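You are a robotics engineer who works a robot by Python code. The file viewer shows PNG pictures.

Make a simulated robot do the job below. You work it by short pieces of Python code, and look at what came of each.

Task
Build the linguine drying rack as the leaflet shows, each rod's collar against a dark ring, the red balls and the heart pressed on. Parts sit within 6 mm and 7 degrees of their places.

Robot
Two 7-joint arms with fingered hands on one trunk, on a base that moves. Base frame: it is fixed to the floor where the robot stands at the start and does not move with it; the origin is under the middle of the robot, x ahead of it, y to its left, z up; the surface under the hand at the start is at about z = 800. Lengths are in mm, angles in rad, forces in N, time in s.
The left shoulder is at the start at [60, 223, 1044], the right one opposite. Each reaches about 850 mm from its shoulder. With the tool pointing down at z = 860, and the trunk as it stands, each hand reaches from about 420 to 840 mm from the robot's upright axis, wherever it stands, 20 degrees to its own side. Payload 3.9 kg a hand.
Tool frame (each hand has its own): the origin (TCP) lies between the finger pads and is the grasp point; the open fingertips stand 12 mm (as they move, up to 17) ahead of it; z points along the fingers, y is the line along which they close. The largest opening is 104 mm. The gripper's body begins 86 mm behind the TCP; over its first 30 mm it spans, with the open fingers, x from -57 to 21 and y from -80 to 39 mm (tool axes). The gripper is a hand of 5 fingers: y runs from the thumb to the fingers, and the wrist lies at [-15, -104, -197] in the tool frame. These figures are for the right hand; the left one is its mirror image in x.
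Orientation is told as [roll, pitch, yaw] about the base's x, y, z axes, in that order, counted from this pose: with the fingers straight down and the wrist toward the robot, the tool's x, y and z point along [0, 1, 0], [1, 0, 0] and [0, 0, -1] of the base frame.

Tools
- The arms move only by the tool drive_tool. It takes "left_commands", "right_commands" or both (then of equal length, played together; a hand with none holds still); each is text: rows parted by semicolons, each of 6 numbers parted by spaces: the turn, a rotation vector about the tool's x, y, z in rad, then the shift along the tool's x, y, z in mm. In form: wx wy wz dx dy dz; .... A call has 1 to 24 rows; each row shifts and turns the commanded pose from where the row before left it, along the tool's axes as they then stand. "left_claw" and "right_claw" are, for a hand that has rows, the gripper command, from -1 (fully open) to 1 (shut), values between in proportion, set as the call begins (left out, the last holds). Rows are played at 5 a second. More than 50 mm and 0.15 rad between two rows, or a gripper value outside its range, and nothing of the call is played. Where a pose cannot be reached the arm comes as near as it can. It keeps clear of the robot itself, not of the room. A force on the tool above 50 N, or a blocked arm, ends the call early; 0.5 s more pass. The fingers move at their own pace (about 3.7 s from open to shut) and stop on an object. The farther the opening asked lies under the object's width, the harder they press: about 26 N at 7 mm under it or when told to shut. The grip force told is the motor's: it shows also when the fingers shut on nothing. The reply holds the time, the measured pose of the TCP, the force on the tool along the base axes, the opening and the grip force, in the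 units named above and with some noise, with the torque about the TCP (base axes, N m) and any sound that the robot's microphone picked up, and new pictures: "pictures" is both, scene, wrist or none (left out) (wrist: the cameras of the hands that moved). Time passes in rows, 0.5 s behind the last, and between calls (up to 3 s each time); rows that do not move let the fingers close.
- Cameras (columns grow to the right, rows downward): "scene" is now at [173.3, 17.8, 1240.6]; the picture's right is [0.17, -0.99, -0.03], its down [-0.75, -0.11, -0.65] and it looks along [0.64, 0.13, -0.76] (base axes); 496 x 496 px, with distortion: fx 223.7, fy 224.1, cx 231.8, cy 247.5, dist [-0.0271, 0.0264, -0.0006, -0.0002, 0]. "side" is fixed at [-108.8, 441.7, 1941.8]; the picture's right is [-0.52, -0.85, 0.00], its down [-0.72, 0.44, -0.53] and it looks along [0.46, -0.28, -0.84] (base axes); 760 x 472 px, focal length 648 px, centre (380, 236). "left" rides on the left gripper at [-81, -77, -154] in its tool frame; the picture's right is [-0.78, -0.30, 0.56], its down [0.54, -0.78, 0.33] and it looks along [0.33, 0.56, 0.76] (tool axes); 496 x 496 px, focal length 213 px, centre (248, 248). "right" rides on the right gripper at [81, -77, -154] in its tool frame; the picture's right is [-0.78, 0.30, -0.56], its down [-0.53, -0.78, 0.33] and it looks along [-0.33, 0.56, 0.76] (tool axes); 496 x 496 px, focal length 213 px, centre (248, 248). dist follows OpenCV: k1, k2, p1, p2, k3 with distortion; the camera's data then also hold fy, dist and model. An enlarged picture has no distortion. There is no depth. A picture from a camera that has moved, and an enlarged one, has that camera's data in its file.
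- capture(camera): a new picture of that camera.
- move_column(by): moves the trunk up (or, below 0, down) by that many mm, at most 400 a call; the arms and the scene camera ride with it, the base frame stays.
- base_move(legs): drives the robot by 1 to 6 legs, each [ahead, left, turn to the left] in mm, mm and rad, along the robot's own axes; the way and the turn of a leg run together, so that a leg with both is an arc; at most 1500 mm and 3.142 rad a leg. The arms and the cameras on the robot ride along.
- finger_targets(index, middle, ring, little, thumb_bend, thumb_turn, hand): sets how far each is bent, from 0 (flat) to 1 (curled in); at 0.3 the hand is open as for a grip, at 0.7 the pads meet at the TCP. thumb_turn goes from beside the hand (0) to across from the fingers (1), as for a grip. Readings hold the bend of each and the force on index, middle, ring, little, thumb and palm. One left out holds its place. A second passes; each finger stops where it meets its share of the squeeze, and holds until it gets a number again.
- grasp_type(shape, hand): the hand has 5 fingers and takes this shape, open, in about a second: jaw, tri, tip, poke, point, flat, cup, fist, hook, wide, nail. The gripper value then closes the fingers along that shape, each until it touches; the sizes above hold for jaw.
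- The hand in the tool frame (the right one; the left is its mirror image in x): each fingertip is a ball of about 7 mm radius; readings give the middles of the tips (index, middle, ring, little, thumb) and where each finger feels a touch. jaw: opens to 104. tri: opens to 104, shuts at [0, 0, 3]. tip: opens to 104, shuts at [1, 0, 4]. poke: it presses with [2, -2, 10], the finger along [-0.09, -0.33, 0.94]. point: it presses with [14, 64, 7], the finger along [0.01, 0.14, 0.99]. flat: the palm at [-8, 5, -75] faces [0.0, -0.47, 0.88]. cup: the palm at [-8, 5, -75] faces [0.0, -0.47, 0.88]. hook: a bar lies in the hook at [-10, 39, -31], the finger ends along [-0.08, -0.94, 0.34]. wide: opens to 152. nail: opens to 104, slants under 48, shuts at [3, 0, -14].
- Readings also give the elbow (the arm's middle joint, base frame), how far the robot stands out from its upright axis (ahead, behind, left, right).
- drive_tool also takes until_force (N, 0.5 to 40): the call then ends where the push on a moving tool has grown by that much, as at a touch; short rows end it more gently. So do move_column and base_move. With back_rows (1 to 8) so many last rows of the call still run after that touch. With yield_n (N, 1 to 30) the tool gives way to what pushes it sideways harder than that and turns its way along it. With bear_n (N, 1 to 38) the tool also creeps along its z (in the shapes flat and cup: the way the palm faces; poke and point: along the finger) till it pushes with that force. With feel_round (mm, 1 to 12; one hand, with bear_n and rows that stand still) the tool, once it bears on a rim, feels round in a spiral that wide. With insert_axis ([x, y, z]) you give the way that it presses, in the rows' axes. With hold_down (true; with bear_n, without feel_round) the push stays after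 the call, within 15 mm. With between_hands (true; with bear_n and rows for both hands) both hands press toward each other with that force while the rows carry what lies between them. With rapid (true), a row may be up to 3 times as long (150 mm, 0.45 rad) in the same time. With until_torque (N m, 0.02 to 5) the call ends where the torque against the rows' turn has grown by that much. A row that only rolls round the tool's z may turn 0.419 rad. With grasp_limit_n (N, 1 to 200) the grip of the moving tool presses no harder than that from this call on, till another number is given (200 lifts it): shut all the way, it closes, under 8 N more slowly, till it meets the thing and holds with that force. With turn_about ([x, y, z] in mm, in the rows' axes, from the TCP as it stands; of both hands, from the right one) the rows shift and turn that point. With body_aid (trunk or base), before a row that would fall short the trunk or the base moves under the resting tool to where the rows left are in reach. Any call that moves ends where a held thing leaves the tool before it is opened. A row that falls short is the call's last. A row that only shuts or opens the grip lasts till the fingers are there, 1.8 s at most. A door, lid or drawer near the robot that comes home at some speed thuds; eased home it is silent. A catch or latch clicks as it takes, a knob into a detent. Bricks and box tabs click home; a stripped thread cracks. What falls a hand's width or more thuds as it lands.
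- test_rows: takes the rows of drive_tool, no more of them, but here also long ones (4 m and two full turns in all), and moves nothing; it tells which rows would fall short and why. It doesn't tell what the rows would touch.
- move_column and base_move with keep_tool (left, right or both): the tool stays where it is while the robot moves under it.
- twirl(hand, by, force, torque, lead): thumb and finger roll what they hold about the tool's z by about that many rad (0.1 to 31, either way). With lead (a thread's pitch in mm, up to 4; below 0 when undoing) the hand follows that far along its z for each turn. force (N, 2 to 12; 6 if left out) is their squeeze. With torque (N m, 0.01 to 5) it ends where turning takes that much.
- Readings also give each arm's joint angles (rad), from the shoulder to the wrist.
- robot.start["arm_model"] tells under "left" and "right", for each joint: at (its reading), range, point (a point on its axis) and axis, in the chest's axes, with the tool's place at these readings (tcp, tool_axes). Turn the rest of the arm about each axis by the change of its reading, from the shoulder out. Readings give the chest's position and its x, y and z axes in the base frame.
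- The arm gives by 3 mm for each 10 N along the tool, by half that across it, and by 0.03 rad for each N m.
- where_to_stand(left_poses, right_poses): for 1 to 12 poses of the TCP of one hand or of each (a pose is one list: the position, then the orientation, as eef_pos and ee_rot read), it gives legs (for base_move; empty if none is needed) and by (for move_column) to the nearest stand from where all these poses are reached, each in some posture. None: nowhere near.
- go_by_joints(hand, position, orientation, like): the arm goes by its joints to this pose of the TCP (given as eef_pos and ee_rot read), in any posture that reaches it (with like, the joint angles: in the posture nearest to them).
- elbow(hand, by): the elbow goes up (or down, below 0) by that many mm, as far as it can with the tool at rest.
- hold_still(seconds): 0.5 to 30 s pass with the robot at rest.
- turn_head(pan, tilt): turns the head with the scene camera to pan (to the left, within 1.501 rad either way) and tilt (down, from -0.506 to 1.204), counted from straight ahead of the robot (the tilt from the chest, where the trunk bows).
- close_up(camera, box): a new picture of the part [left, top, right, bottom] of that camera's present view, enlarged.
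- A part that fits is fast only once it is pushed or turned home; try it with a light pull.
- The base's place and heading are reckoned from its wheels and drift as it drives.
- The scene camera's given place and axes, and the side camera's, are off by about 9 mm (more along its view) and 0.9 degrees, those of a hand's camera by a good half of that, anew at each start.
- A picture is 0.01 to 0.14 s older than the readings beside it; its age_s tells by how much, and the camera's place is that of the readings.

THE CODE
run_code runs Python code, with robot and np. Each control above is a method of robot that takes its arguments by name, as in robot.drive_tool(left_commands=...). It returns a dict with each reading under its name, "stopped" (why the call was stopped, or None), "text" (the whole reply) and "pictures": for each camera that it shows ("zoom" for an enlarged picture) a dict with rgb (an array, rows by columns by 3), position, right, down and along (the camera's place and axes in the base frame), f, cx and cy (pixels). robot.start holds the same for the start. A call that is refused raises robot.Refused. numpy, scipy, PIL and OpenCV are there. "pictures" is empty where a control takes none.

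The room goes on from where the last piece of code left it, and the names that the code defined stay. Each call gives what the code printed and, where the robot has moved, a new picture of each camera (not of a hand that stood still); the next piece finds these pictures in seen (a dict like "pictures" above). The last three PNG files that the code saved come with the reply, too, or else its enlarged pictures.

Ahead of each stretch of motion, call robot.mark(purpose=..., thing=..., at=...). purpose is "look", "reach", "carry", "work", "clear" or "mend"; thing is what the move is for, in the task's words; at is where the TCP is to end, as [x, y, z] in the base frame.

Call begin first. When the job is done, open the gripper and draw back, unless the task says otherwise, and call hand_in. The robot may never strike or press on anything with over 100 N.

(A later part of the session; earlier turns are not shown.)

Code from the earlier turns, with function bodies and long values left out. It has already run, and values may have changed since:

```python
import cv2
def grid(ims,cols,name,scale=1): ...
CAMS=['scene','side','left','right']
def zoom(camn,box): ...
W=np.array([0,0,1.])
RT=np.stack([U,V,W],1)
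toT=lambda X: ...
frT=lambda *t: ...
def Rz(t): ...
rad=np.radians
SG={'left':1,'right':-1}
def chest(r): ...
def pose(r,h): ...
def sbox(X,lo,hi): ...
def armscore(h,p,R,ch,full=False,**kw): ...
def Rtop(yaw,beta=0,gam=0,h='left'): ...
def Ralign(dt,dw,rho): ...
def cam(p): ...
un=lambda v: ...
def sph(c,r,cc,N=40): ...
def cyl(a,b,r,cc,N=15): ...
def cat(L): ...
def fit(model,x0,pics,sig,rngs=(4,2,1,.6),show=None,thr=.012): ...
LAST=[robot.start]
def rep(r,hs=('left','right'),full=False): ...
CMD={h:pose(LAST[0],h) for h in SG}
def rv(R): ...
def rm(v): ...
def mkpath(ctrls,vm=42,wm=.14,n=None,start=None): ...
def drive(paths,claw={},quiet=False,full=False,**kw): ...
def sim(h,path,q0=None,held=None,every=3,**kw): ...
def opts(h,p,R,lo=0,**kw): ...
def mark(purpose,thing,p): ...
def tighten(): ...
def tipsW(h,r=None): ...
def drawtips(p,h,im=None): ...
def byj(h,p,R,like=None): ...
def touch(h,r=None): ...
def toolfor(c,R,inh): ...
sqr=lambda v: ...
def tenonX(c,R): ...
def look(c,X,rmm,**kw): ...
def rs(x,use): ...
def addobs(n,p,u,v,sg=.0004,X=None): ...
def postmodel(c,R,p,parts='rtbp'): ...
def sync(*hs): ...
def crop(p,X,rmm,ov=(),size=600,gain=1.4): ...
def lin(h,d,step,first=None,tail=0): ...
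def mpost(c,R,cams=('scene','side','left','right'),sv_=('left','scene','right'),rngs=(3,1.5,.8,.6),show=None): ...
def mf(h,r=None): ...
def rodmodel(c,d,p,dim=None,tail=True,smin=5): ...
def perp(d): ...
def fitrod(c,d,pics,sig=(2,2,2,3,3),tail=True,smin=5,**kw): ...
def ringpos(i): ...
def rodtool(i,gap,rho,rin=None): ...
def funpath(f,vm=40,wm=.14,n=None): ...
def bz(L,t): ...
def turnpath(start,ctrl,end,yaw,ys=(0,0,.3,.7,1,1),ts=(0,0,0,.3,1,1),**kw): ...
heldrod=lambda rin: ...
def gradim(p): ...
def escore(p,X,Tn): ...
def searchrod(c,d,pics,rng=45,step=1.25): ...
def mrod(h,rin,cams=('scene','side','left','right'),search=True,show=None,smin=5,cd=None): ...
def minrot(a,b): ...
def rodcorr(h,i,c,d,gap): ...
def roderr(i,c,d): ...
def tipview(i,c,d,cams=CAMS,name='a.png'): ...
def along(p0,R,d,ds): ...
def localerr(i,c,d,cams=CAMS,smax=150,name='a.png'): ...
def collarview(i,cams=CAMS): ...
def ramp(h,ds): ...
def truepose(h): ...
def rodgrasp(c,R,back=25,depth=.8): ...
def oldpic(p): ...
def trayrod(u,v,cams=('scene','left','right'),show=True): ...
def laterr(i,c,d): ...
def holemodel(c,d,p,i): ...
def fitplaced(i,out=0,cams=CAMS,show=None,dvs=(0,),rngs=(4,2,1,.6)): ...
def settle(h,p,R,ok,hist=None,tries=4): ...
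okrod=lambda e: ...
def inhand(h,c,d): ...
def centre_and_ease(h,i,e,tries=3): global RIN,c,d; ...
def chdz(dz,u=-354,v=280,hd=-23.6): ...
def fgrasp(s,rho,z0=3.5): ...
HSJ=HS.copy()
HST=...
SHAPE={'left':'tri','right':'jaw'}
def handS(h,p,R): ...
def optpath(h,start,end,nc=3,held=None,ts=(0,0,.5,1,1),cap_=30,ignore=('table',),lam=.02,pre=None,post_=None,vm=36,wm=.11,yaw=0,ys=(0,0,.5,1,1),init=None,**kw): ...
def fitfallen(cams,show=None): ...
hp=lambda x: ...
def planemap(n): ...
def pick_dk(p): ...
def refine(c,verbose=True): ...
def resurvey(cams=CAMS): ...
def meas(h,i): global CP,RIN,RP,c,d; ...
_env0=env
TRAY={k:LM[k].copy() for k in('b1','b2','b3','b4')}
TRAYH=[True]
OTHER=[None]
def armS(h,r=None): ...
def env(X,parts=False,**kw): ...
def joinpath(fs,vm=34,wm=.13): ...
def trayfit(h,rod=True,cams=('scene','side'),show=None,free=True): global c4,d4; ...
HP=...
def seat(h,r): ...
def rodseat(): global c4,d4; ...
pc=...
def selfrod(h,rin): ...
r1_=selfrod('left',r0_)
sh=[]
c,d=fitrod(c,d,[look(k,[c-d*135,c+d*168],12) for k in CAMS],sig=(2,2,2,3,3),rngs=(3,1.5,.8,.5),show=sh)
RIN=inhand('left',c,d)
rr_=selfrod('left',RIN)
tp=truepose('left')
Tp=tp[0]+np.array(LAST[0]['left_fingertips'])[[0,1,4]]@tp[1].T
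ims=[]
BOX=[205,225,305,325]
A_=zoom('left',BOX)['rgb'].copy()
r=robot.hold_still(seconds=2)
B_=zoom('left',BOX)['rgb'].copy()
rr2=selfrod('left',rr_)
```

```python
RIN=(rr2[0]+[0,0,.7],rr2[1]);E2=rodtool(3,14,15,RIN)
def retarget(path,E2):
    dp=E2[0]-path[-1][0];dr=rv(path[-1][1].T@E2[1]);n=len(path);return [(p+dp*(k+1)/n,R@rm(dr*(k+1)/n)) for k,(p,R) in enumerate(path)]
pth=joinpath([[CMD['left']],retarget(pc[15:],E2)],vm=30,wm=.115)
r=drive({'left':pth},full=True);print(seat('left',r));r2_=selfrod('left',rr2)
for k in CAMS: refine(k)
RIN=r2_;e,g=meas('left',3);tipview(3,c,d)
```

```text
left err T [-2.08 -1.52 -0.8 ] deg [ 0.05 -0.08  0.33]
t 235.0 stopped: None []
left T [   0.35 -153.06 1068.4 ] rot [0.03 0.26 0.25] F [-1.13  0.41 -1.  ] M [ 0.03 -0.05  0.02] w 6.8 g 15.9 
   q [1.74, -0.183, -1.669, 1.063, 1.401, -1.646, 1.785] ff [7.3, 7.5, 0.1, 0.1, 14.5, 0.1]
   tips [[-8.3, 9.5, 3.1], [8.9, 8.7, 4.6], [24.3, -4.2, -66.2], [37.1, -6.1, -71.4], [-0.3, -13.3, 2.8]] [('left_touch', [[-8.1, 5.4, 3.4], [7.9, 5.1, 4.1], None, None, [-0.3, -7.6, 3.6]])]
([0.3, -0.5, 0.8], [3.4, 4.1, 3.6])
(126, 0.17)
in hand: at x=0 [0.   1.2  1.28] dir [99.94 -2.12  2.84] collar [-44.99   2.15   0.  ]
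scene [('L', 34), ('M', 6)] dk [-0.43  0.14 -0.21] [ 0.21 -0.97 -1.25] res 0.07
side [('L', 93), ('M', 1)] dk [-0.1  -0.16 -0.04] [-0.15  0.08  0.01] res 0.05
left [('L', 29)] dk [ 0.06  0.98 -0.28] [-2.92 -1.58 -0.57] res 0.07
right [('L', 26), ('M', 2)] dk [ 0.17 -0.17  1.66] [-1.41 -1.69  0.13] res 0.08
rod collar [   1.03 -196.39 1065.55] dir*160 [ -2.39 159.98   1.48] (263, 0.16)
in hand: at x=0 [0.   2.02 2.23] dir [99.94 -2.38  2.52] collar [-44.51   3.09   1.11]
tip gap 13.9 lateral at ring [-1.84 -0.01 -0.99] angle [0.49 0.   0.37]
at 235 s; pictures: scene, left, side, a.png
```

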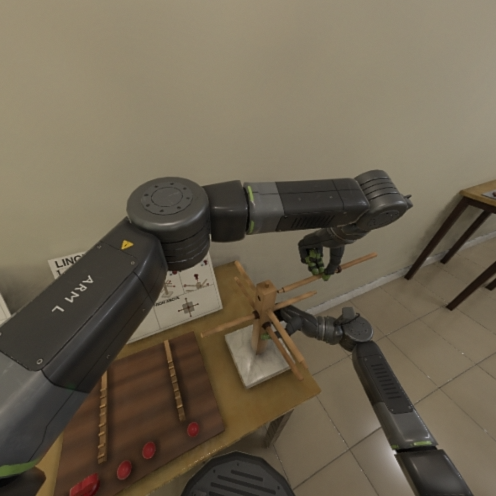

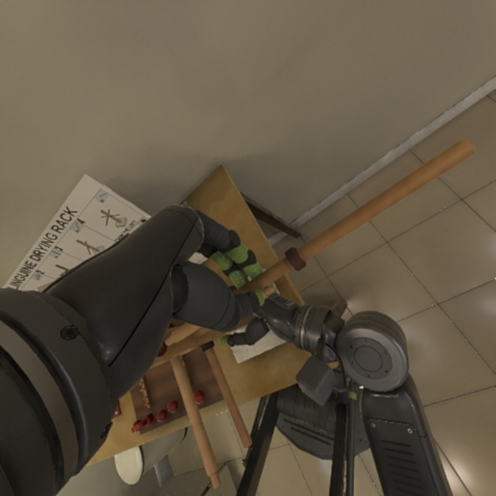

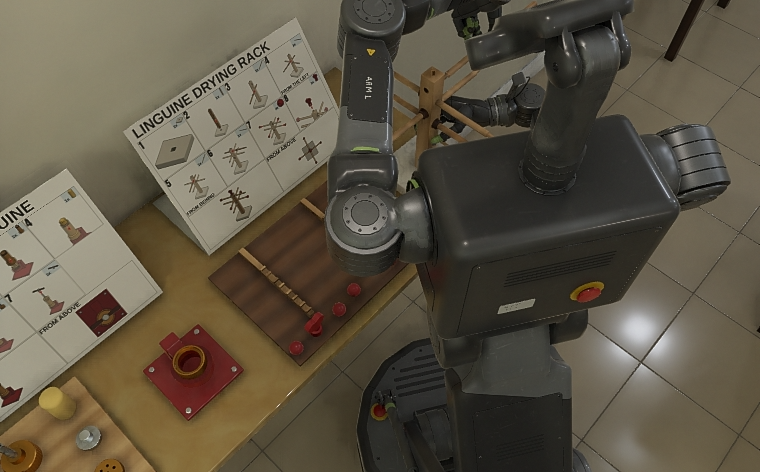

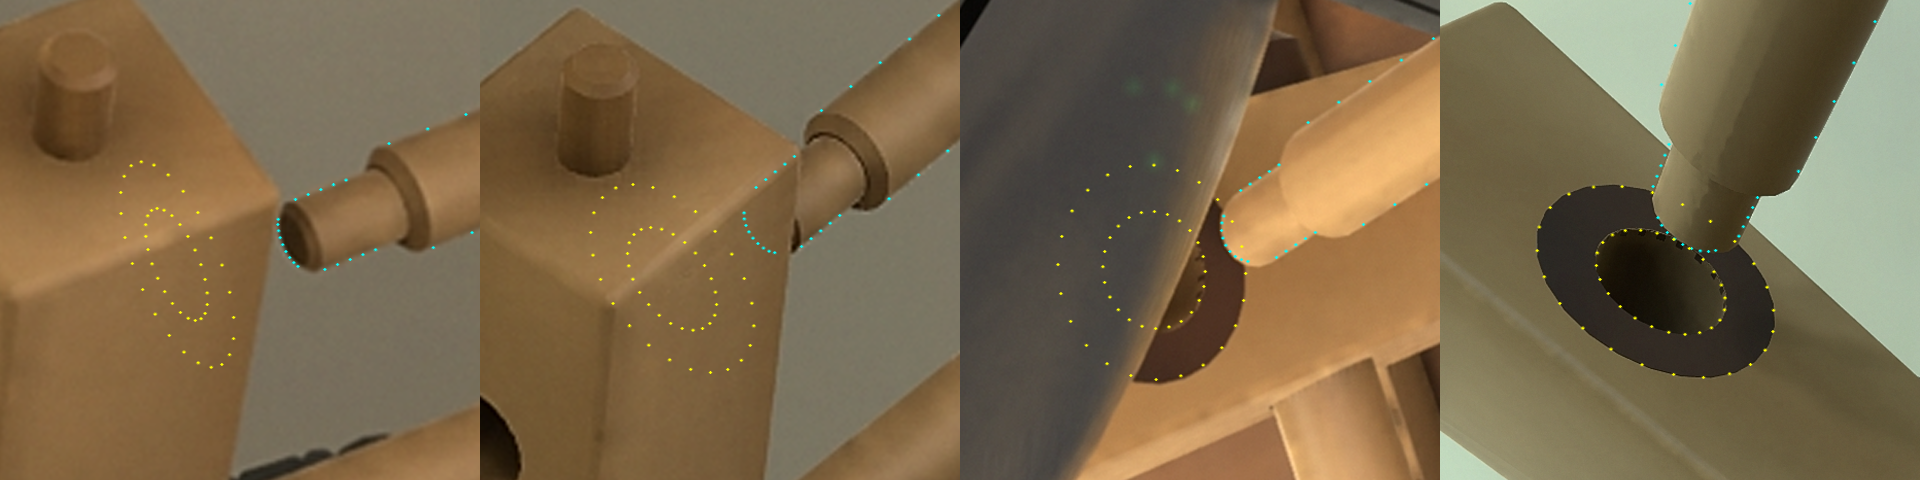

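```python
rc,rd=ringpos(3)
r=drive(mkpath({'left':[rodcorr('left',3,c,d,2.5)]},n=2),quiet=True)
e,g=meas('left',3)
if np.linalg.norm(e)<2.0:
    r=drive({'left':ramp('left',[-e*.7+rd*s for s in np.linspace(0,g+8.8,4)[1:]])},until_force=3,quiet=True)
    e,g=meas('left',3)
print(seat('left',r),mf('left'))
el=localerr(3,c,d,cams=('scene','side','right'))
```

```text
rod collar [   2.35 -183.06 1068.63] dir*160 [ -0.49 160.     0.24] (242, 0.18)
in hand: at x=0 [ 0.   -0.17  2.13] dir [99.94 -2.37  2.39] collar [-43.45   0.86   1.09]
tip gap 0.6 lateral at ring [1.67 0.01 0.68] angle [ 0.03  0.   -0.24]
rod collar [  -0.16 -173.93 1067.38] dir*160 [  2.5  159.96   2.79] (244, 0.12)
in hand: at x=0 [0.   1.62 4.32] dir [100.    -0.66   0.41] collar [-43.65   1.91   4.14]
tip gap -8.5 lateral at ring [2.26 0.01 2.1 ] angle [ 0.93  0.01 -1.34]
([-1.1, 0.1, 0.4], [2.6, 4.1, 3.1]) [ 0.26 -0.17  0.5 ]
scene n [0.84 0.01 0.54] off 3.04 r 5.90 None (46, 0.0)
side n [0.85 0.01 0.52] off 3.11 r 5.93 None (44, 0.02)
right n [-0.36 -0.    0.93] off 1.31 r 5.98 (51, 0.02) (50, 0.05)
lateral [2.23 0.01 2.24] res [ 0.04 -0.04 -0.  ]
at 238 s; pictures: scene, left, side, a.png
```

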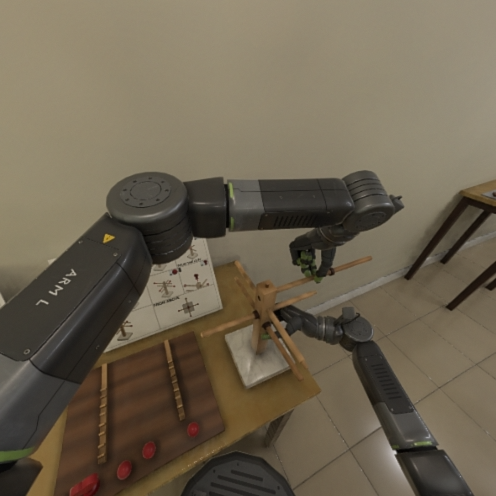

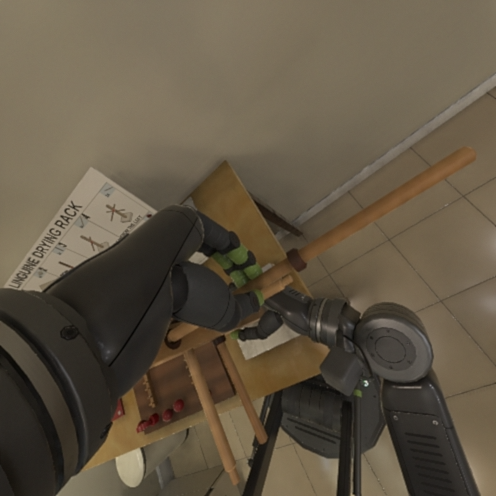

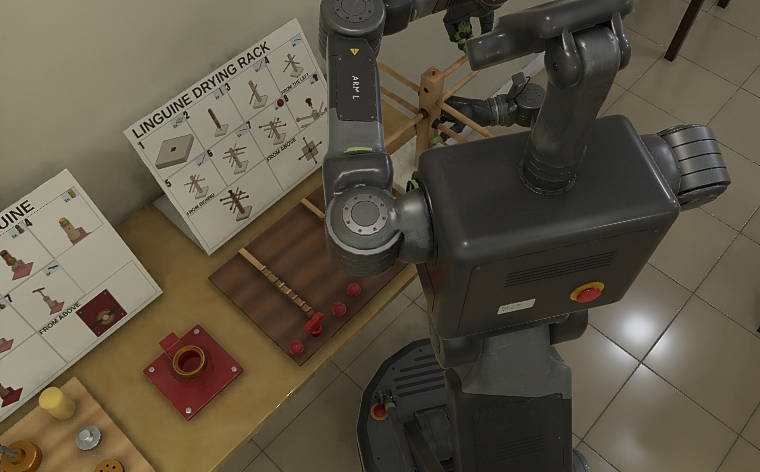

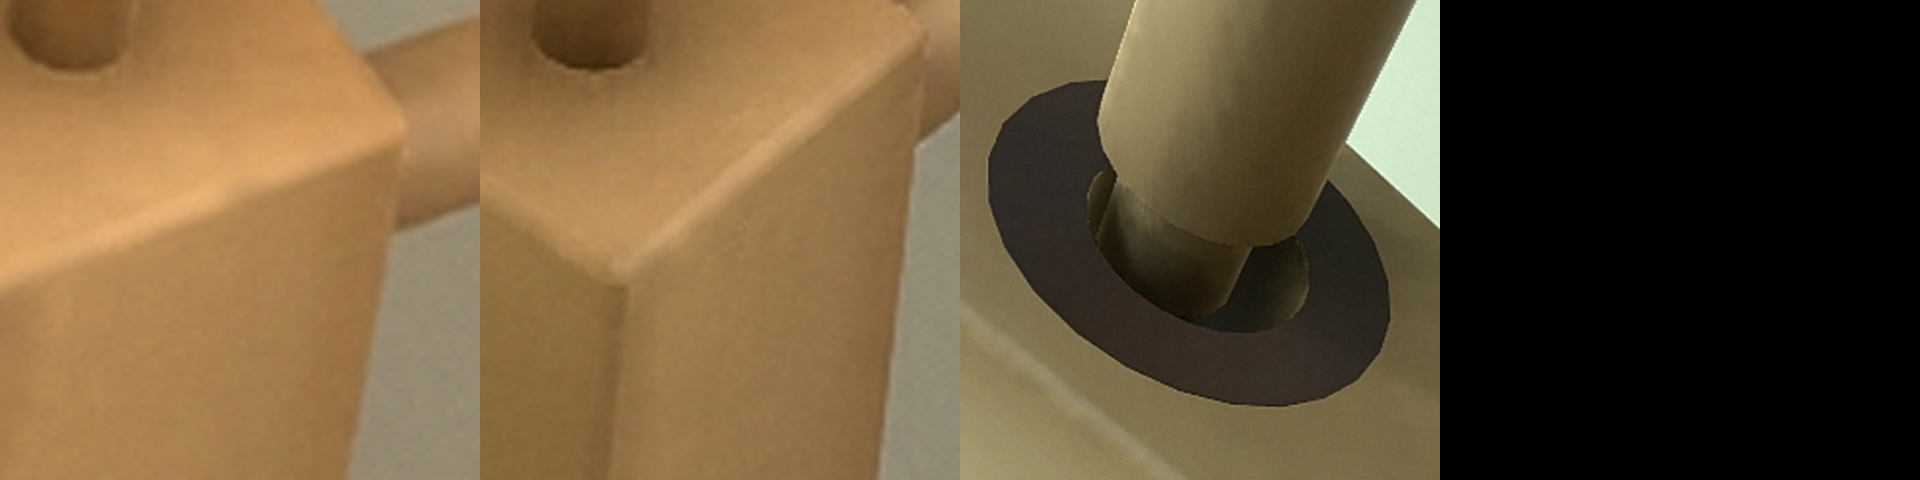

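```python
r=drive({'left':ramp('left',[-el*.5,-el+rd*.5])},quiet=True);rep(r,['left'],True)
e,g=meas('left',3)
el=localerr(3,c,d,cams=('scene','side','right'))
```

```text
t 238.4 stopped: None []
left T [  -0.58 -130.43 1068.3 ] rot [0.02 0.26 0.24] F [0.59 0.26 0.7 ] M [ 0.   -0.03 -0.02] w 5.9 g 16.7 
   q [1.744, -0.096, -1.656, 1.218, 1.398, -1.656, 1.847] ff [6.5, 8.1, 0.0, 0.0, 14.4, 0.0]
   tips [[-8.4, 9.1, 3.7], [8.1, 8.8, 4.0], [24.3, -4.2, -66.2], [37.1, -6.1, -71.4], [0.7, -11.9, 2.7]] [('left_touch', [[-7.2, 5.0, 3.2], [8.4, 4.6, 3.2], None, None, [0.7, -6.8, 3.0]])]
rod collar [  -2.27 -172.82 1064.95] dir*160 [  3.23 159.93   3.66] (230, 0.17)
in hand: at x=0 [ 0.   -0.13  3.22] dir [100.    -0.56  -0.35] collar [-42.01   0.1    3.36]
tip gap -9.6 lateral at ring [0.86 0.01 0.47] angle [ 1.25  0.01 -1.61]
scene n [0.84 0.01 0.54] off 1.01 r 5.90 None (43, 0.0)
side n [0.85 0.01 0.52] off 1.09 r 5.87 None (39, 0.02)
right n [-0.36 -0.    0.93] off 0.28 r 5.99 (49, 0.02) (50, 0.04)
lateral [0.85 0.01 0.62] res [ 0.04 -0.04 -0.  ]
at 238 s; pictures: scene, side, a.png
```

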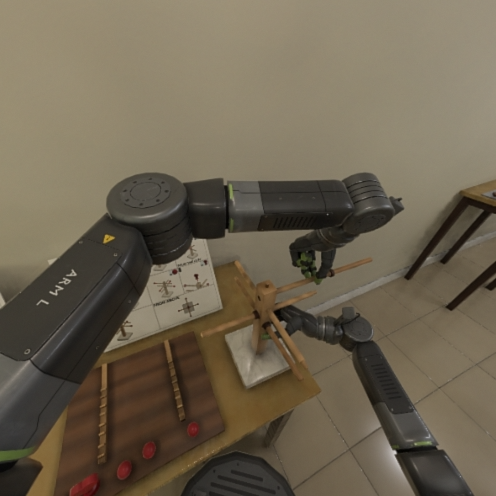

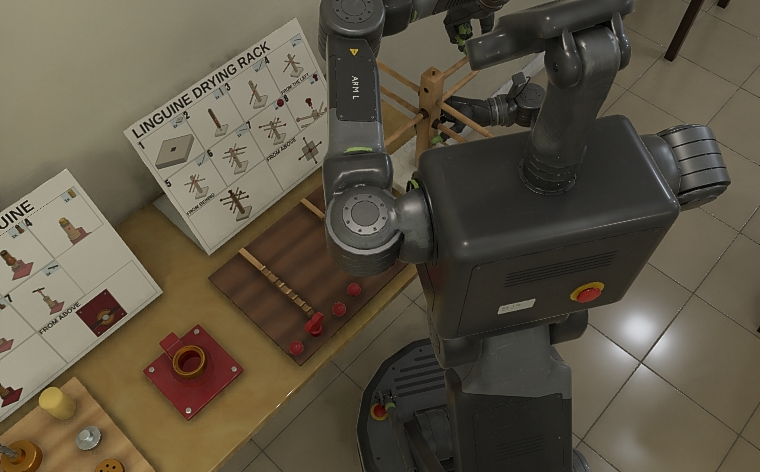

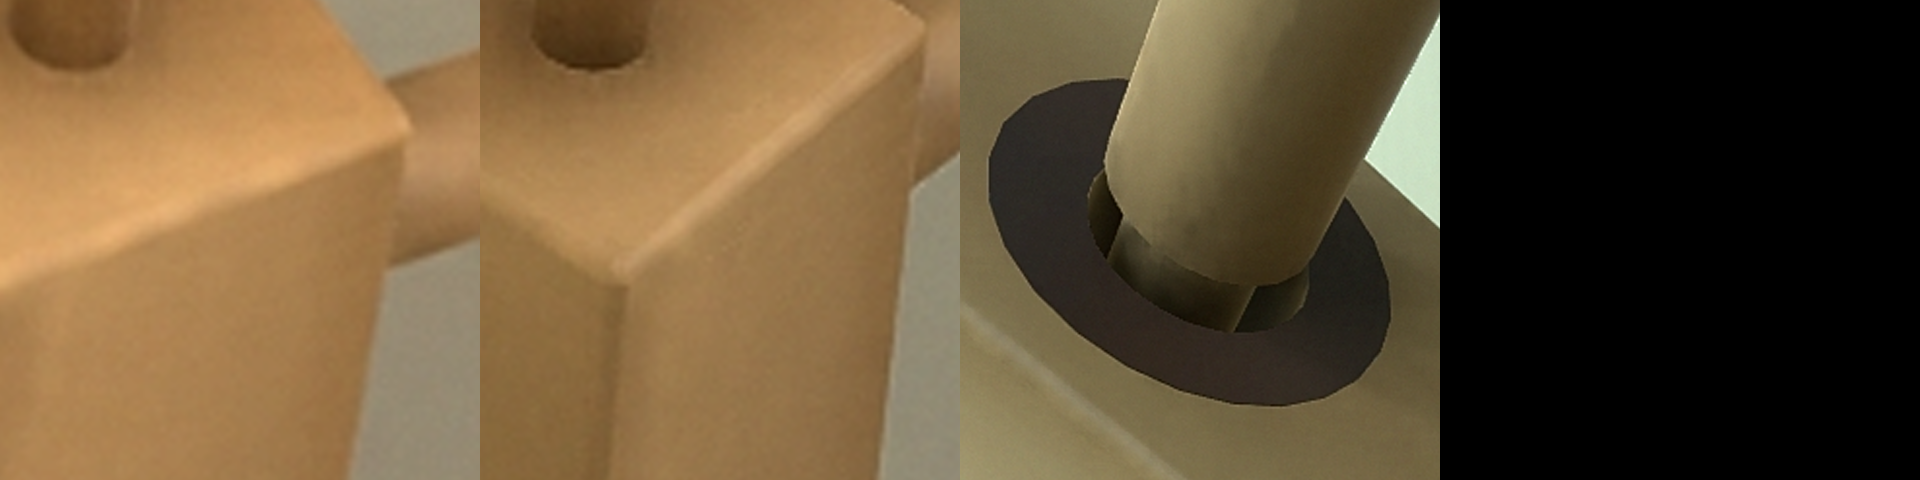

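```python
r=drive({'left':ramp('left',[-el*1.1+rd*s for s in(.8,3.3,5.8)])},quiet=True);rep(r,['left'],True)
e,g=meas('left',3)
el=localerr(3,c,d,cams=('scene','side','right'))
```

```text
t 239.3 stopped: None []
left T [  -0.73 -123.66 1067.7 ] rot [0.02 0.26 0.24] F [ 0.28 -0.49  0.7 ] M [-0.01 -0.02  0.05] w 5.9 g 15.9 
   q [1.742, -0.079, -1.655, 1.255, 1.396, -1.662, 1.866] ff [6.4, 8.2, 0.1, 0.0, 14.6, 0.1]
   tips [[-8.4, 9.1, 3.7], [8.1, 8.8, 4.0], [24.3, -4.2, -66.2], [37.1, -6.1, -71.4], [0.7, -11.9, 2.7]] [('left_touch', [[-7.3, 5.2, 3.2], [8.0, 4.7, 4.3], None, None, [0.8, -7.2, 3.4]])]
rod collar [  -3.78 -166.86 1063.99] dir*160 [  3.85 159.91   3.64] (238, 0.17)
in hand: at x=0 [ 0.   -1.45  3.87] dir [100.    -0.15  -0.36] collar [-43.63  -1.39   4.03]
tip gap -15.5 lateral at ring [-0.18 -0.   -0.6 ] angle [ 1.23  0.01 -1.68]
scene n [0.84 0.   0.54] off -0.50 r 5.91 None (45, 0.01)
side n [0.85 0.   0.52] off -0.39 r 5.92 None (40, 0.01)
right n [-0.36 -0.    0.93] off -0.32 r 6.01 (50, 0.03) (50, 0.05)
lateral [-0.25 -0.   -0.44] res [ 0.05 -0.05 -0.  ]
at 239 s; pictures: scene, left, side, a.png
```

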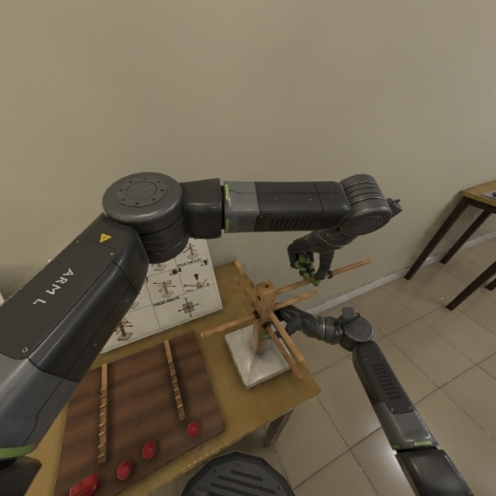

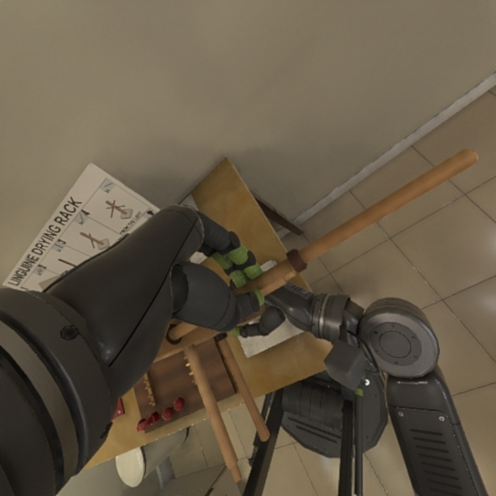

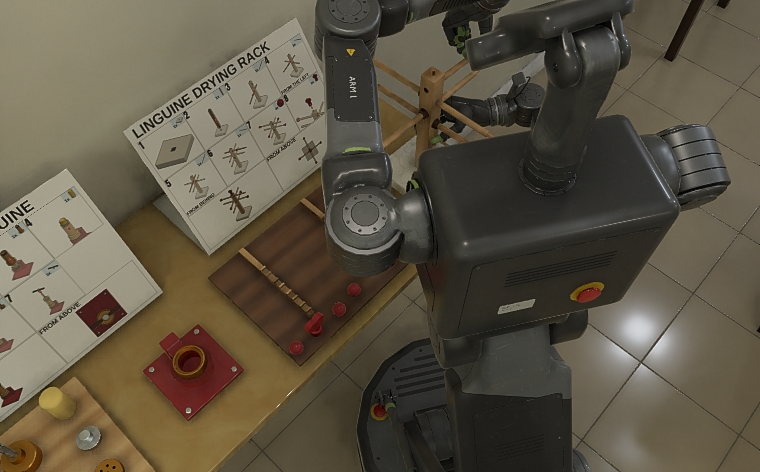

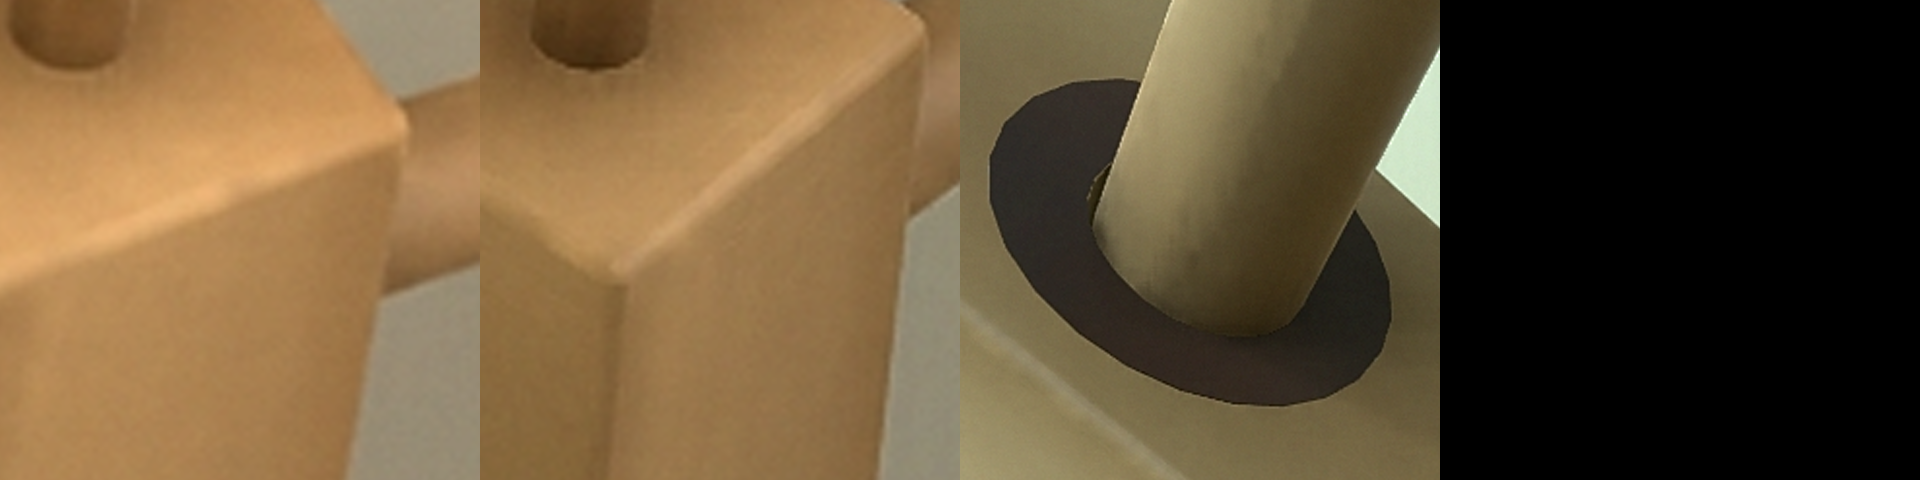

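```python
e1=rodcorr('left',3,c,d,-24);p0,R0_=CMD['left']
pth=[(p0+(e1[0]-p0)*t,R0_@rm(rv(R0_.T@e1[1])*t)) for t in(.3,.65,1)]+along(e1[0],e1[1],rd,np.linspace(0,39,9)[1:])
sim('left',pth[-1:],nrods=3)
r=drive({'left':pth},until_force=4,full=True)
e,g=meas('left',3)
grid([crop(look(k,rc,90),rc,85,gain=1.5) for k in('scene','side','right')],3,'a.png')
```

```text
0 T [   2.  -77. 1071.] q [ 1.76  0.08 -1.65  1.5   1.4  -1.67  1.98] dq 0.25 arm 51 hand post 9 
left err T [-0.71  0.72 -0.21] deg [0.11 0.01 0.21]
t 242.1 stopped: None []
left T [   1.1  -76.2 1070.7] rot [-0.    0.26  0.27] F [0.05 0.19 0.  ] M [0.   0.01 0.04] w 5.9 g 15.6 
   q [1.749, 0.077, -1.637, 1.506, 1.393, -1.688, 1.991] ff [6.3, 8.2, 0.1, 0.0, 14.5, 0.0]
   tips [[-8.4, 9.1, 3.7], [8.1, 8.8, 4.0], [24.3, -4.2, -66.2], [37.1, -6.1, -71.4], [0.7, -11.9, 2.7]] [('left_touch', [[-8.4, 4.5, 2.9], [7.7, 4.3, 4.3], None, None, [1.0, -7.3, 3.3]])]
rod collar [   0.03 -119.9  1067.81] dir*160 [ -0.66 160.     0.29] (233, 0.19)
in hand: at x=0 [ 0.   -1.33  3.69] dir [100.     0.03  -0.54] collar [-43.85  -1.34   3.92]
tip gap -62.6 lateral at ring [-0.35 -0.   -0.13] angle [ 0.06  0.   -0.04]
at 242 s; pictures: scene, left, side, a.png
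```

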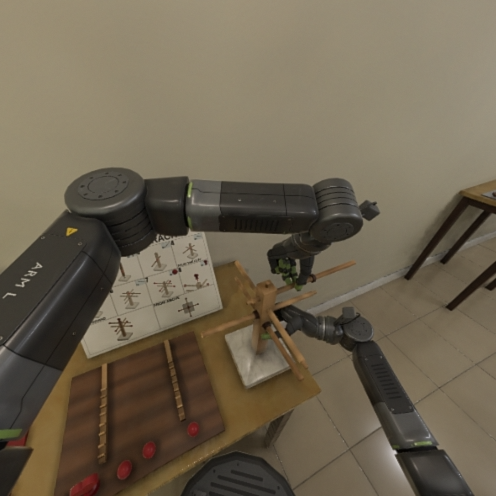

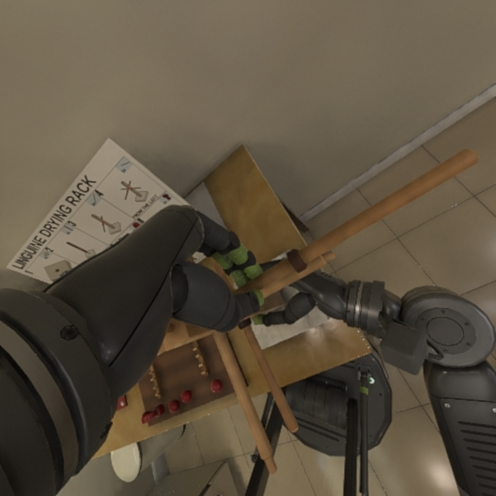

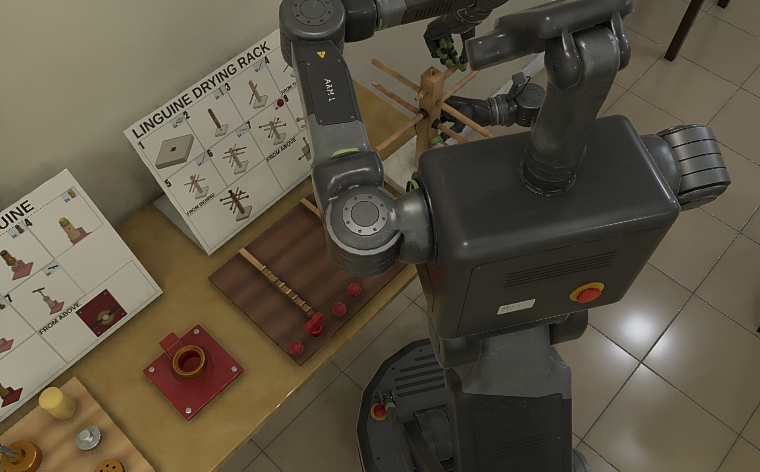

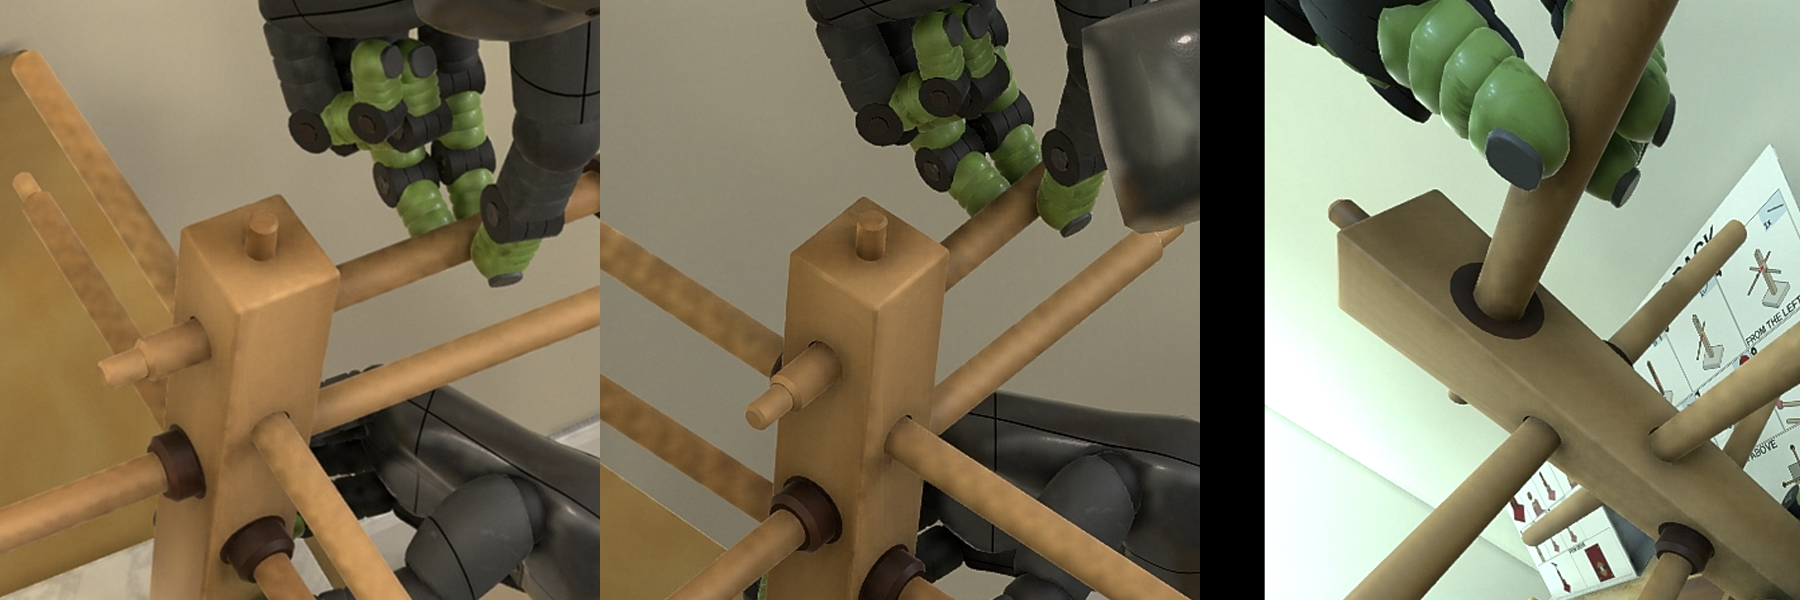

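```python
Xh=frT(-103,428,835)
grid([crop(HP[k],Xh,38,size=640,gain=1.6) for k in('left','side','scene')],3,'a.png')
for k in HP: print(k,toT(cam(HP[k])[0]))
```

```text
left [ 61.23 380.57 984.7 ]
side [-540.29  708.95 1947.75]
scene [-249.18  179.93 1458.62]
right [ -90.86 -145.93 1032.6 ]
at 242 s; pictures: a.png
```

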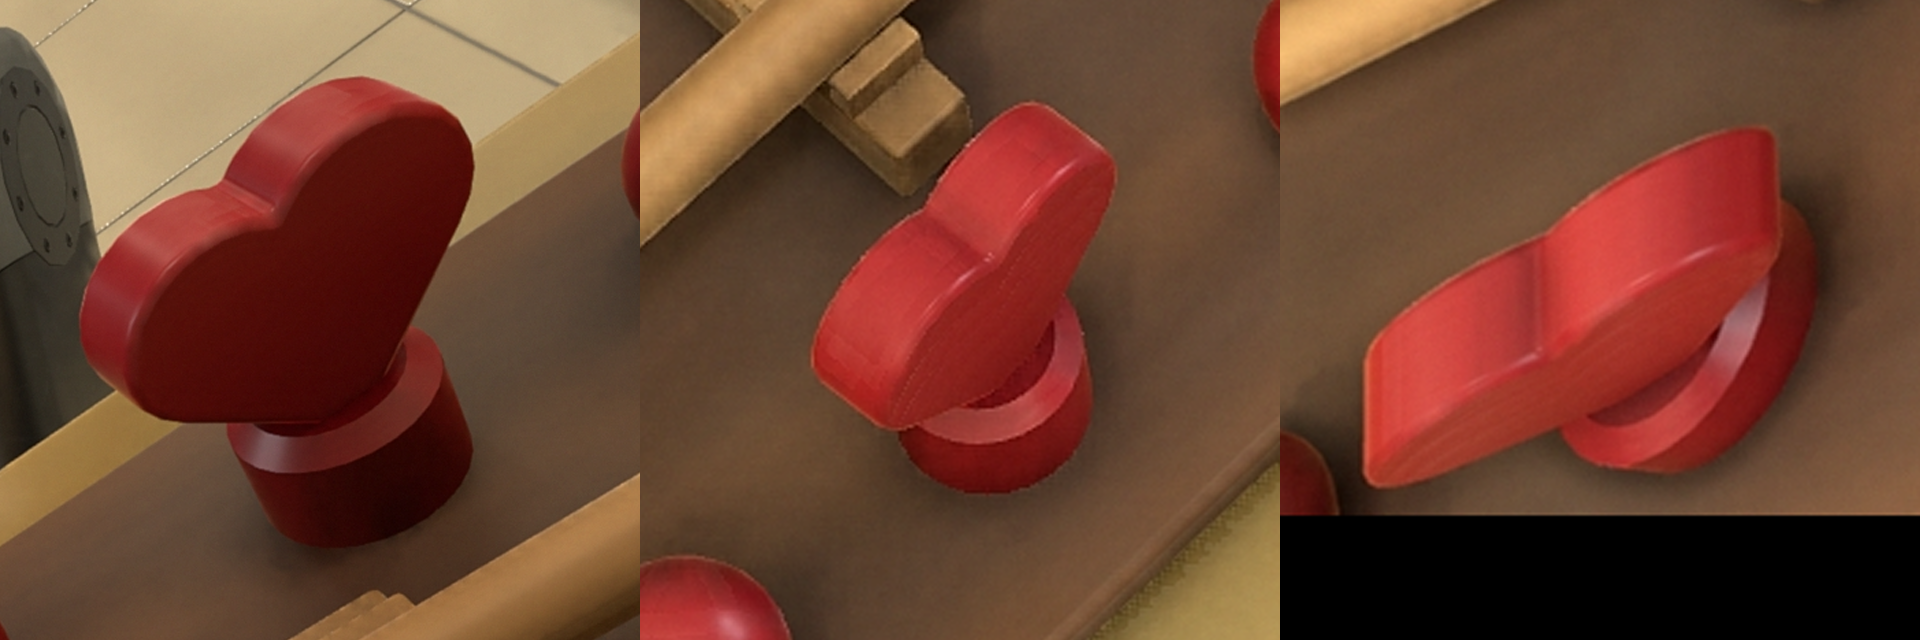

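```python
HD=np.array([12,12.5,10,41,12,14.]);HVIS={}
def heartmodel(c,R,p,D=None,base=True):
    """c: socket mouth centre; R columns: plate normal, width, up"""
    t,rl,a,hh,rb,hb=HD if D is None else D;cc=cam(p)[0];n,w,z=R.T;L=[]
    sg=HVIS.setdefault((id(p),'s'),np.sign((cc-c)@n))
    for k in(1,-1):
        ang=rad(np.linspace(-25,125,21))[:,None];e=k*w*np.cos(ang)+z*np.sin(ang);ce=c+z*hh+k*w*a
        f=HVIS.setdefault((id(p),k),np.where(((cc-ce-e*rl)*e).sum(1)>0,-1,1))[:,None]
        L.append((ce+e*rl+n*sg*f*t/2,-k*w*np.sin(ang)+z*np.cos(ang)))
    if base:
        L.append(cyl(c+z*1.5,c+z*(hb-1.5),rb,cc,7));e1=un(np.cross(z,np.cross(cc-c,z)));e2=np.cross(z,e1);an=np.linspace(-1.4,1.4,17)[:,None];up=HVIS.setdefault((id(p),'u'),np.sign((cc-c)@z))
        L.append((c+rb*(up*np.cos(an)*e1+np.sin(an)*e2),-up*np.sin(an)*e1+np.cos(an)*e2));L.append((c+z*hb+rb*(np.cos(an)*e1+np.sin(an)*e2),-np.sin(an)*e1+np.cos(an)*e2))
    return cat(L)
pics=[HP[k] for k in('left','side','scene')];best=None
for yw in(-10,0,10,20):
    HVIS.clear();g=lambda x:(frT(x[0],x[1],x[2]),RT@Rz(rad(x[3])))
    x=fit(lambda x,p:heartmodel(*g(x),p,x[4:]),np.r_[-103,428,807.7,yw,HD],pics,[3,3,.3,8,2,2,2,3,1,2],rngs=(5,4,2.5,1.5,.8,.5));print(x,fit.q)
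    if best is None or fit.q[0]>best[0]: best=(fit.q[0],x)
x=best[1];HD=x[4:];CH,RHt=g(x);HVIS.clear()
grid([crop(p,Xh,38,[heartmodel(CH,RHt,p)[0]],size=640,gain=1.6) for p in pics],3,'a.png')
```

```text
[-103.23  425.86  808.2     4.78   11.09   11.76    8.74   39.23   11.95   14.95] (257, 0.08)
[-103.23  425.87  808.2     4.83   11.1    11.74    8.75   39.26   11.95   14.95] (258, 0.08)
[-103.23  425.87  808.2     4.86   11.09   11.74    8.75   39.26   11.95   14.95] (258, 0.08)
[-103.23  425.87  808.21    4.93   11.05   11.74    8.75   39.27   11.95   14.94] (258, 0.08)
at 242 s; pictures: a.png
```

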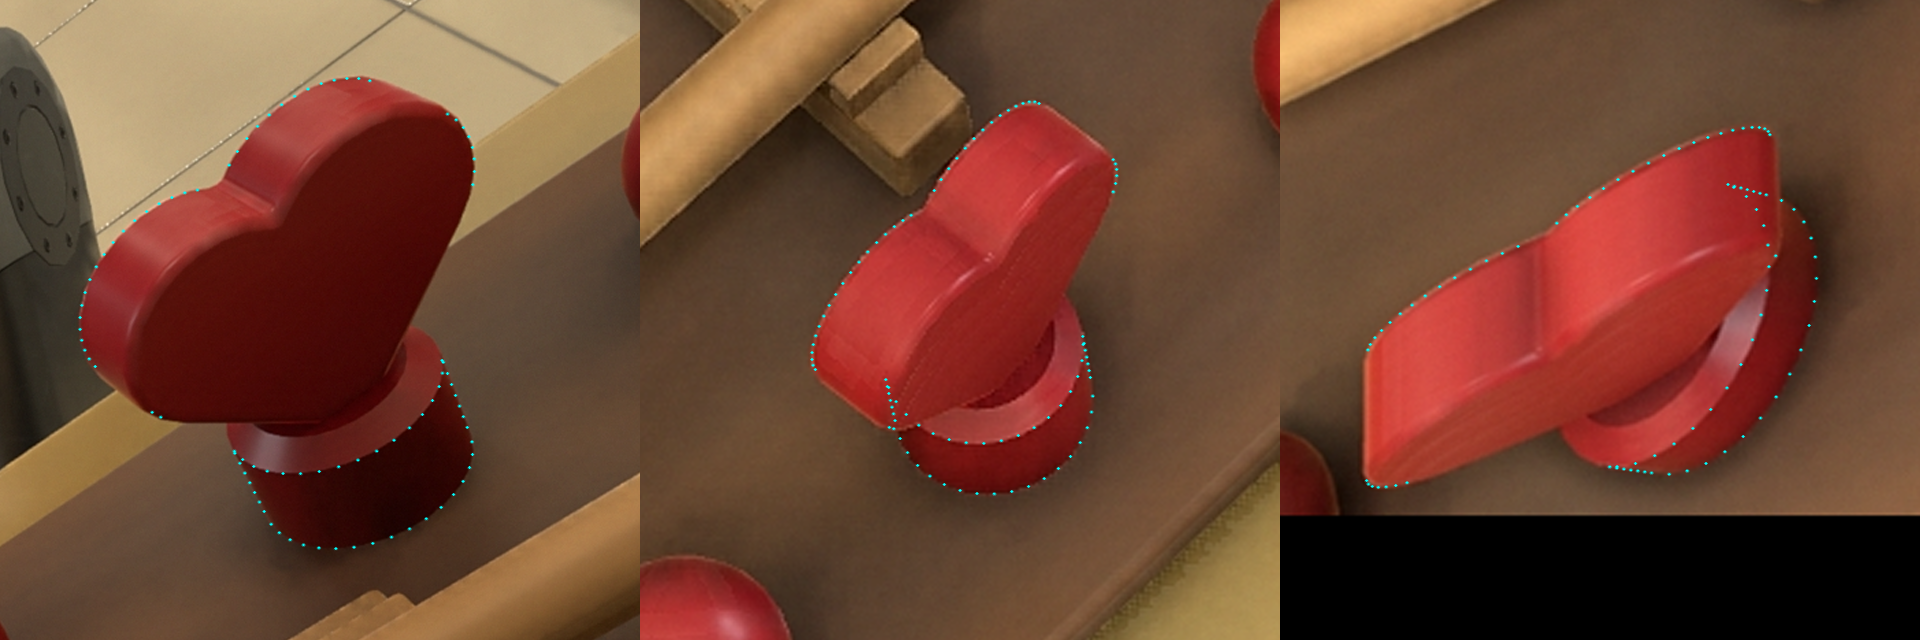

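```python
OPEN={'left':22,'right':22}
def handS(h,p,R):
    tri_=SHAPE[h]=='tri';H=(HST if tri_ else HSJ).copy();w=OPEN[h];k=np.where(H[:,2]>-26,.95,np.where(H[:,2]>-45,.55,0))
    if tri_: k[-4:]=0
    H[:,1]+=np.sign(H[:,1])*k*(w-22)/2;y=w/2+7.5
    T=[[8.5,y,4.2,7],[-8.5,y,4.2,7],[0,-y,2.6,7]] if tri_ else [[6,y,4.2,7],[-11,y,4.2,7],[-27.5,y,0,7],[-43,y,-15,7],[0,-y,2.6,7]]
    H=np.r_[H,T];return p+(H[:,:3]*[-SG[h],1,1])@R.T,H[:,3]
def env(X,parts=False,**kw):
    D=_env0(X,parts=True,**kw);T=toT(X)
    for k,c_ in TRAY.items(): D[k]=np.linalg.norm(X-c_,axis=-1)-13
    if TRAYH[0]: q=(X-CH)@RHt;D['heart']=np.minimum(sbox(q,[-6,-21,26],[6,21,51]),sbox(q,[-12,-12,0],[12,12,30]))
    D['rail']=np.minimum(sbox(T,[-80,420,800],[120,433,827]),sbox(T,[-80,234,800],[120,247,827]))
    if OTHER[0] is not None: D['other']=(np.linalg.norm(X[...,None,:]-OTHER[0][0],axis=-1)-OTHER[0][1]).min(-1)
    return D if parts else np.min(list(D.values()),0)
def hclear(h,p,R,ignore=(),**kw):
    X,r_=handS(h,p,R);D={k:(v-r_).min() for k,v in env(X,parts=True,**kw).items() if k not in ignore};k=min(D,key=D.get);return D[k],k
def pinpos(i,gap=0): rc,rd=ringpos(i);return rc+rd*(164+gap),rd
OTHER[0]=None;ch=chest(LAST[0]);BT=np.array([0,-1.5,4.]);SHAPE['right']='tri'
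PLACE={}
for h,i in(('left',3),('left',0),('right',1),('right',2),('left',2)):
    OPEN[h]=38
    for be in(-30,-15,0,15,30,40,50):
        for ga in(0,10):
            at=Rtop(0,be,ga,h).T@-W;c_,rd=pinpos(i);o=[]
            for rho in range(-180,180,20):
                R=Ralign(at,-un(rd*[1,1,0]),rho);s=[armscore(h,c_+rd*g_-R@BT,R,ch,balls=[j for j in range(4) if j!=i])[0] for g_ in(0,30)];hc=hclear(h,c_-R@BT,R,ignore=('rod%d'%(i+1),),balls=[j for j in range(4) if j!=i])[0]
                o.append((round(min(min(s),hc*4)),rho))
            PLACE[h,i,be,ga]=sorted(o)[::-1][:3]
        print(h,'rod',i+1,be,PLACE[h,i,be,0],PLACE[h,i,be,10])
```

```text
left rod 4 -30 [(93, -40), (93, -60), (85, -80)] [(96, -40), (86, -60), (72, -20)]
left rod 4 -15 [(92, -60), (85, -40), (85, -80)] [(98, -60), (91, -80), (89, -100)]
left rod 4 0 [(81, -140), (79, -120), (78, -160)] [(102, -140), (100, -120), (92, -100)]
left rod 4 15 [(85, 160), (82, 140), (82, -180)] [(97, -140), (96, -160), (96, -180)]
left rod 4 30 [(101, -180), (98, -160), (88, 160)] [(89, -140), (87, -120), (79, -160)]
left rod 4 40 [(85, -180), (82, -160), (64, 160)] [(70, -140), (64, -160), (62, -80)]
left rod 4 50 [(64, -80), (62, -160), (55, -180)] [(69, -80), (52, -140), (48, -100)]
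left rod 1 -30 [(-100, 160), (-100, 80), (-100, 60)] [(-21, 80), (-97, 100), (-100, 160)]
left rod 1 -15 [(-100, 160), (-100, 80), (-100, 60)] [(-100, 160), (-100, 140), (-100, 120)]
left rod 1 0 [(-100, 160), (-100, 140), (-100, 120)] [(-100, 160), (-100, 140), (-100, 120)]
left rod 1 15 [(-100, 160), (-100, 140), (-100, 120)] [(-100, 160), (-100, 140), (-100, 120)]
left rod 1 30 [(-100, 140), (-100, 120), (-100, 100)] [(-100, 120), (-100, 100), (-100, 80)]
left rod 1 40 [(-100, 100), (-100, 80), (-100, 60)] [(5, 0), (-36, 20), (-100, 100)]
left rod 1 50 [(8, 0), (-32, 20), (-100, 100)] [(30, 0), (1, -20), (-7, 20)]
right rod 2 -30 [(112, -120), (112, -140), (90, -160)] [(133, -120), (107, -140), (103, -100)]
right rod 2 -15 [(110, -120), (99, -140), (89, -160)] [(123, -100), (119, -120), (102, -140)]
right rod 2 0 [(93, -60), (87, -80), (85, -40)] [(119, -60), (112, -80), (107, -40)]
right rod 2 15 [(97, 20), (97, 0), (92, -20)] [(126, -20), (119, -40), (118, 0)]
right rod 2 30 [(122, -20), (115, 0), (103, 20)] [(137, -20), (131, 0), (127, -40)]
right rod 2 40 [(129, 0), (112, 20), (109, -20)] [(137, -20), (123, 0), (97, -40)]
right rod 2 50 [(121, 0), (85, 20), (83, -20)] [(108, 0), (104, -20), (71, -100)]
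right rod 3 -30 [(60, 80), (44, 60), (39, 100)] [(70, 100), (65, 80), (46, 60)]
right rod 3 -15 [(39, 60), (24, 40), (20, 80)] [(58, 100), (49, 80), (31, 60)]
right rod 3 0 [(37, 140), (26, 120), (12, 100)] [(57, 140), (44, 120), (37, 160)]
right rod 3 15 [(47, -140), (39, -160), (35, -120)] [(69, -160), (62, -180), (50, 160)]
right rod 3 30 [(63, -160), (54, -180), (45, -140)] [(82, -160), (75, -180), (63, 160)]
right rod 3 40 [(80, -160), (73, -180), (60, 160)] [(89, -180), (77, 160), (76, -160)]
right rod 3 50 [(91, -180), (87, -160), (79, 160)] [(93, 160), (85, -180), (62, 140)]
left rod 3 -30 [(-8, -120), (-12, 40), (-17, 60)] [(8, -120), (-1, 40), (-10, -140)]
left rod 3 -15 [(-21, 60), (-26, 40), (-26, -100)] [(-12, 40), (-13, -120), (-13, -140)]
left rod 3 0 [(-21, -180), (-25, -20), (-28, 0)] [(-12, -180), (-17, 0), (-17, -20)]
left rod 3 15 [(-17, 120), (-22, -80), (-23, 100)] [(-10, 160), (-12, 140), (-14, -40)]
left rod 3 30 [(-3, 140), (-12, -60), (-20, -40)] [(10, 160), (-5, -40), (-9, 140)]
left rod 3 40 [(7, 160), (-7, -40), (-8, 140)] [(16, 160), (6, -40), (0, -180)]
left rod 3 50 [(16, 160), (7, -40), (3, -180)] [(24, -180), (19, -40), (18, 160)]
at 242 s; pictures: none, as the robot has not moved
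```

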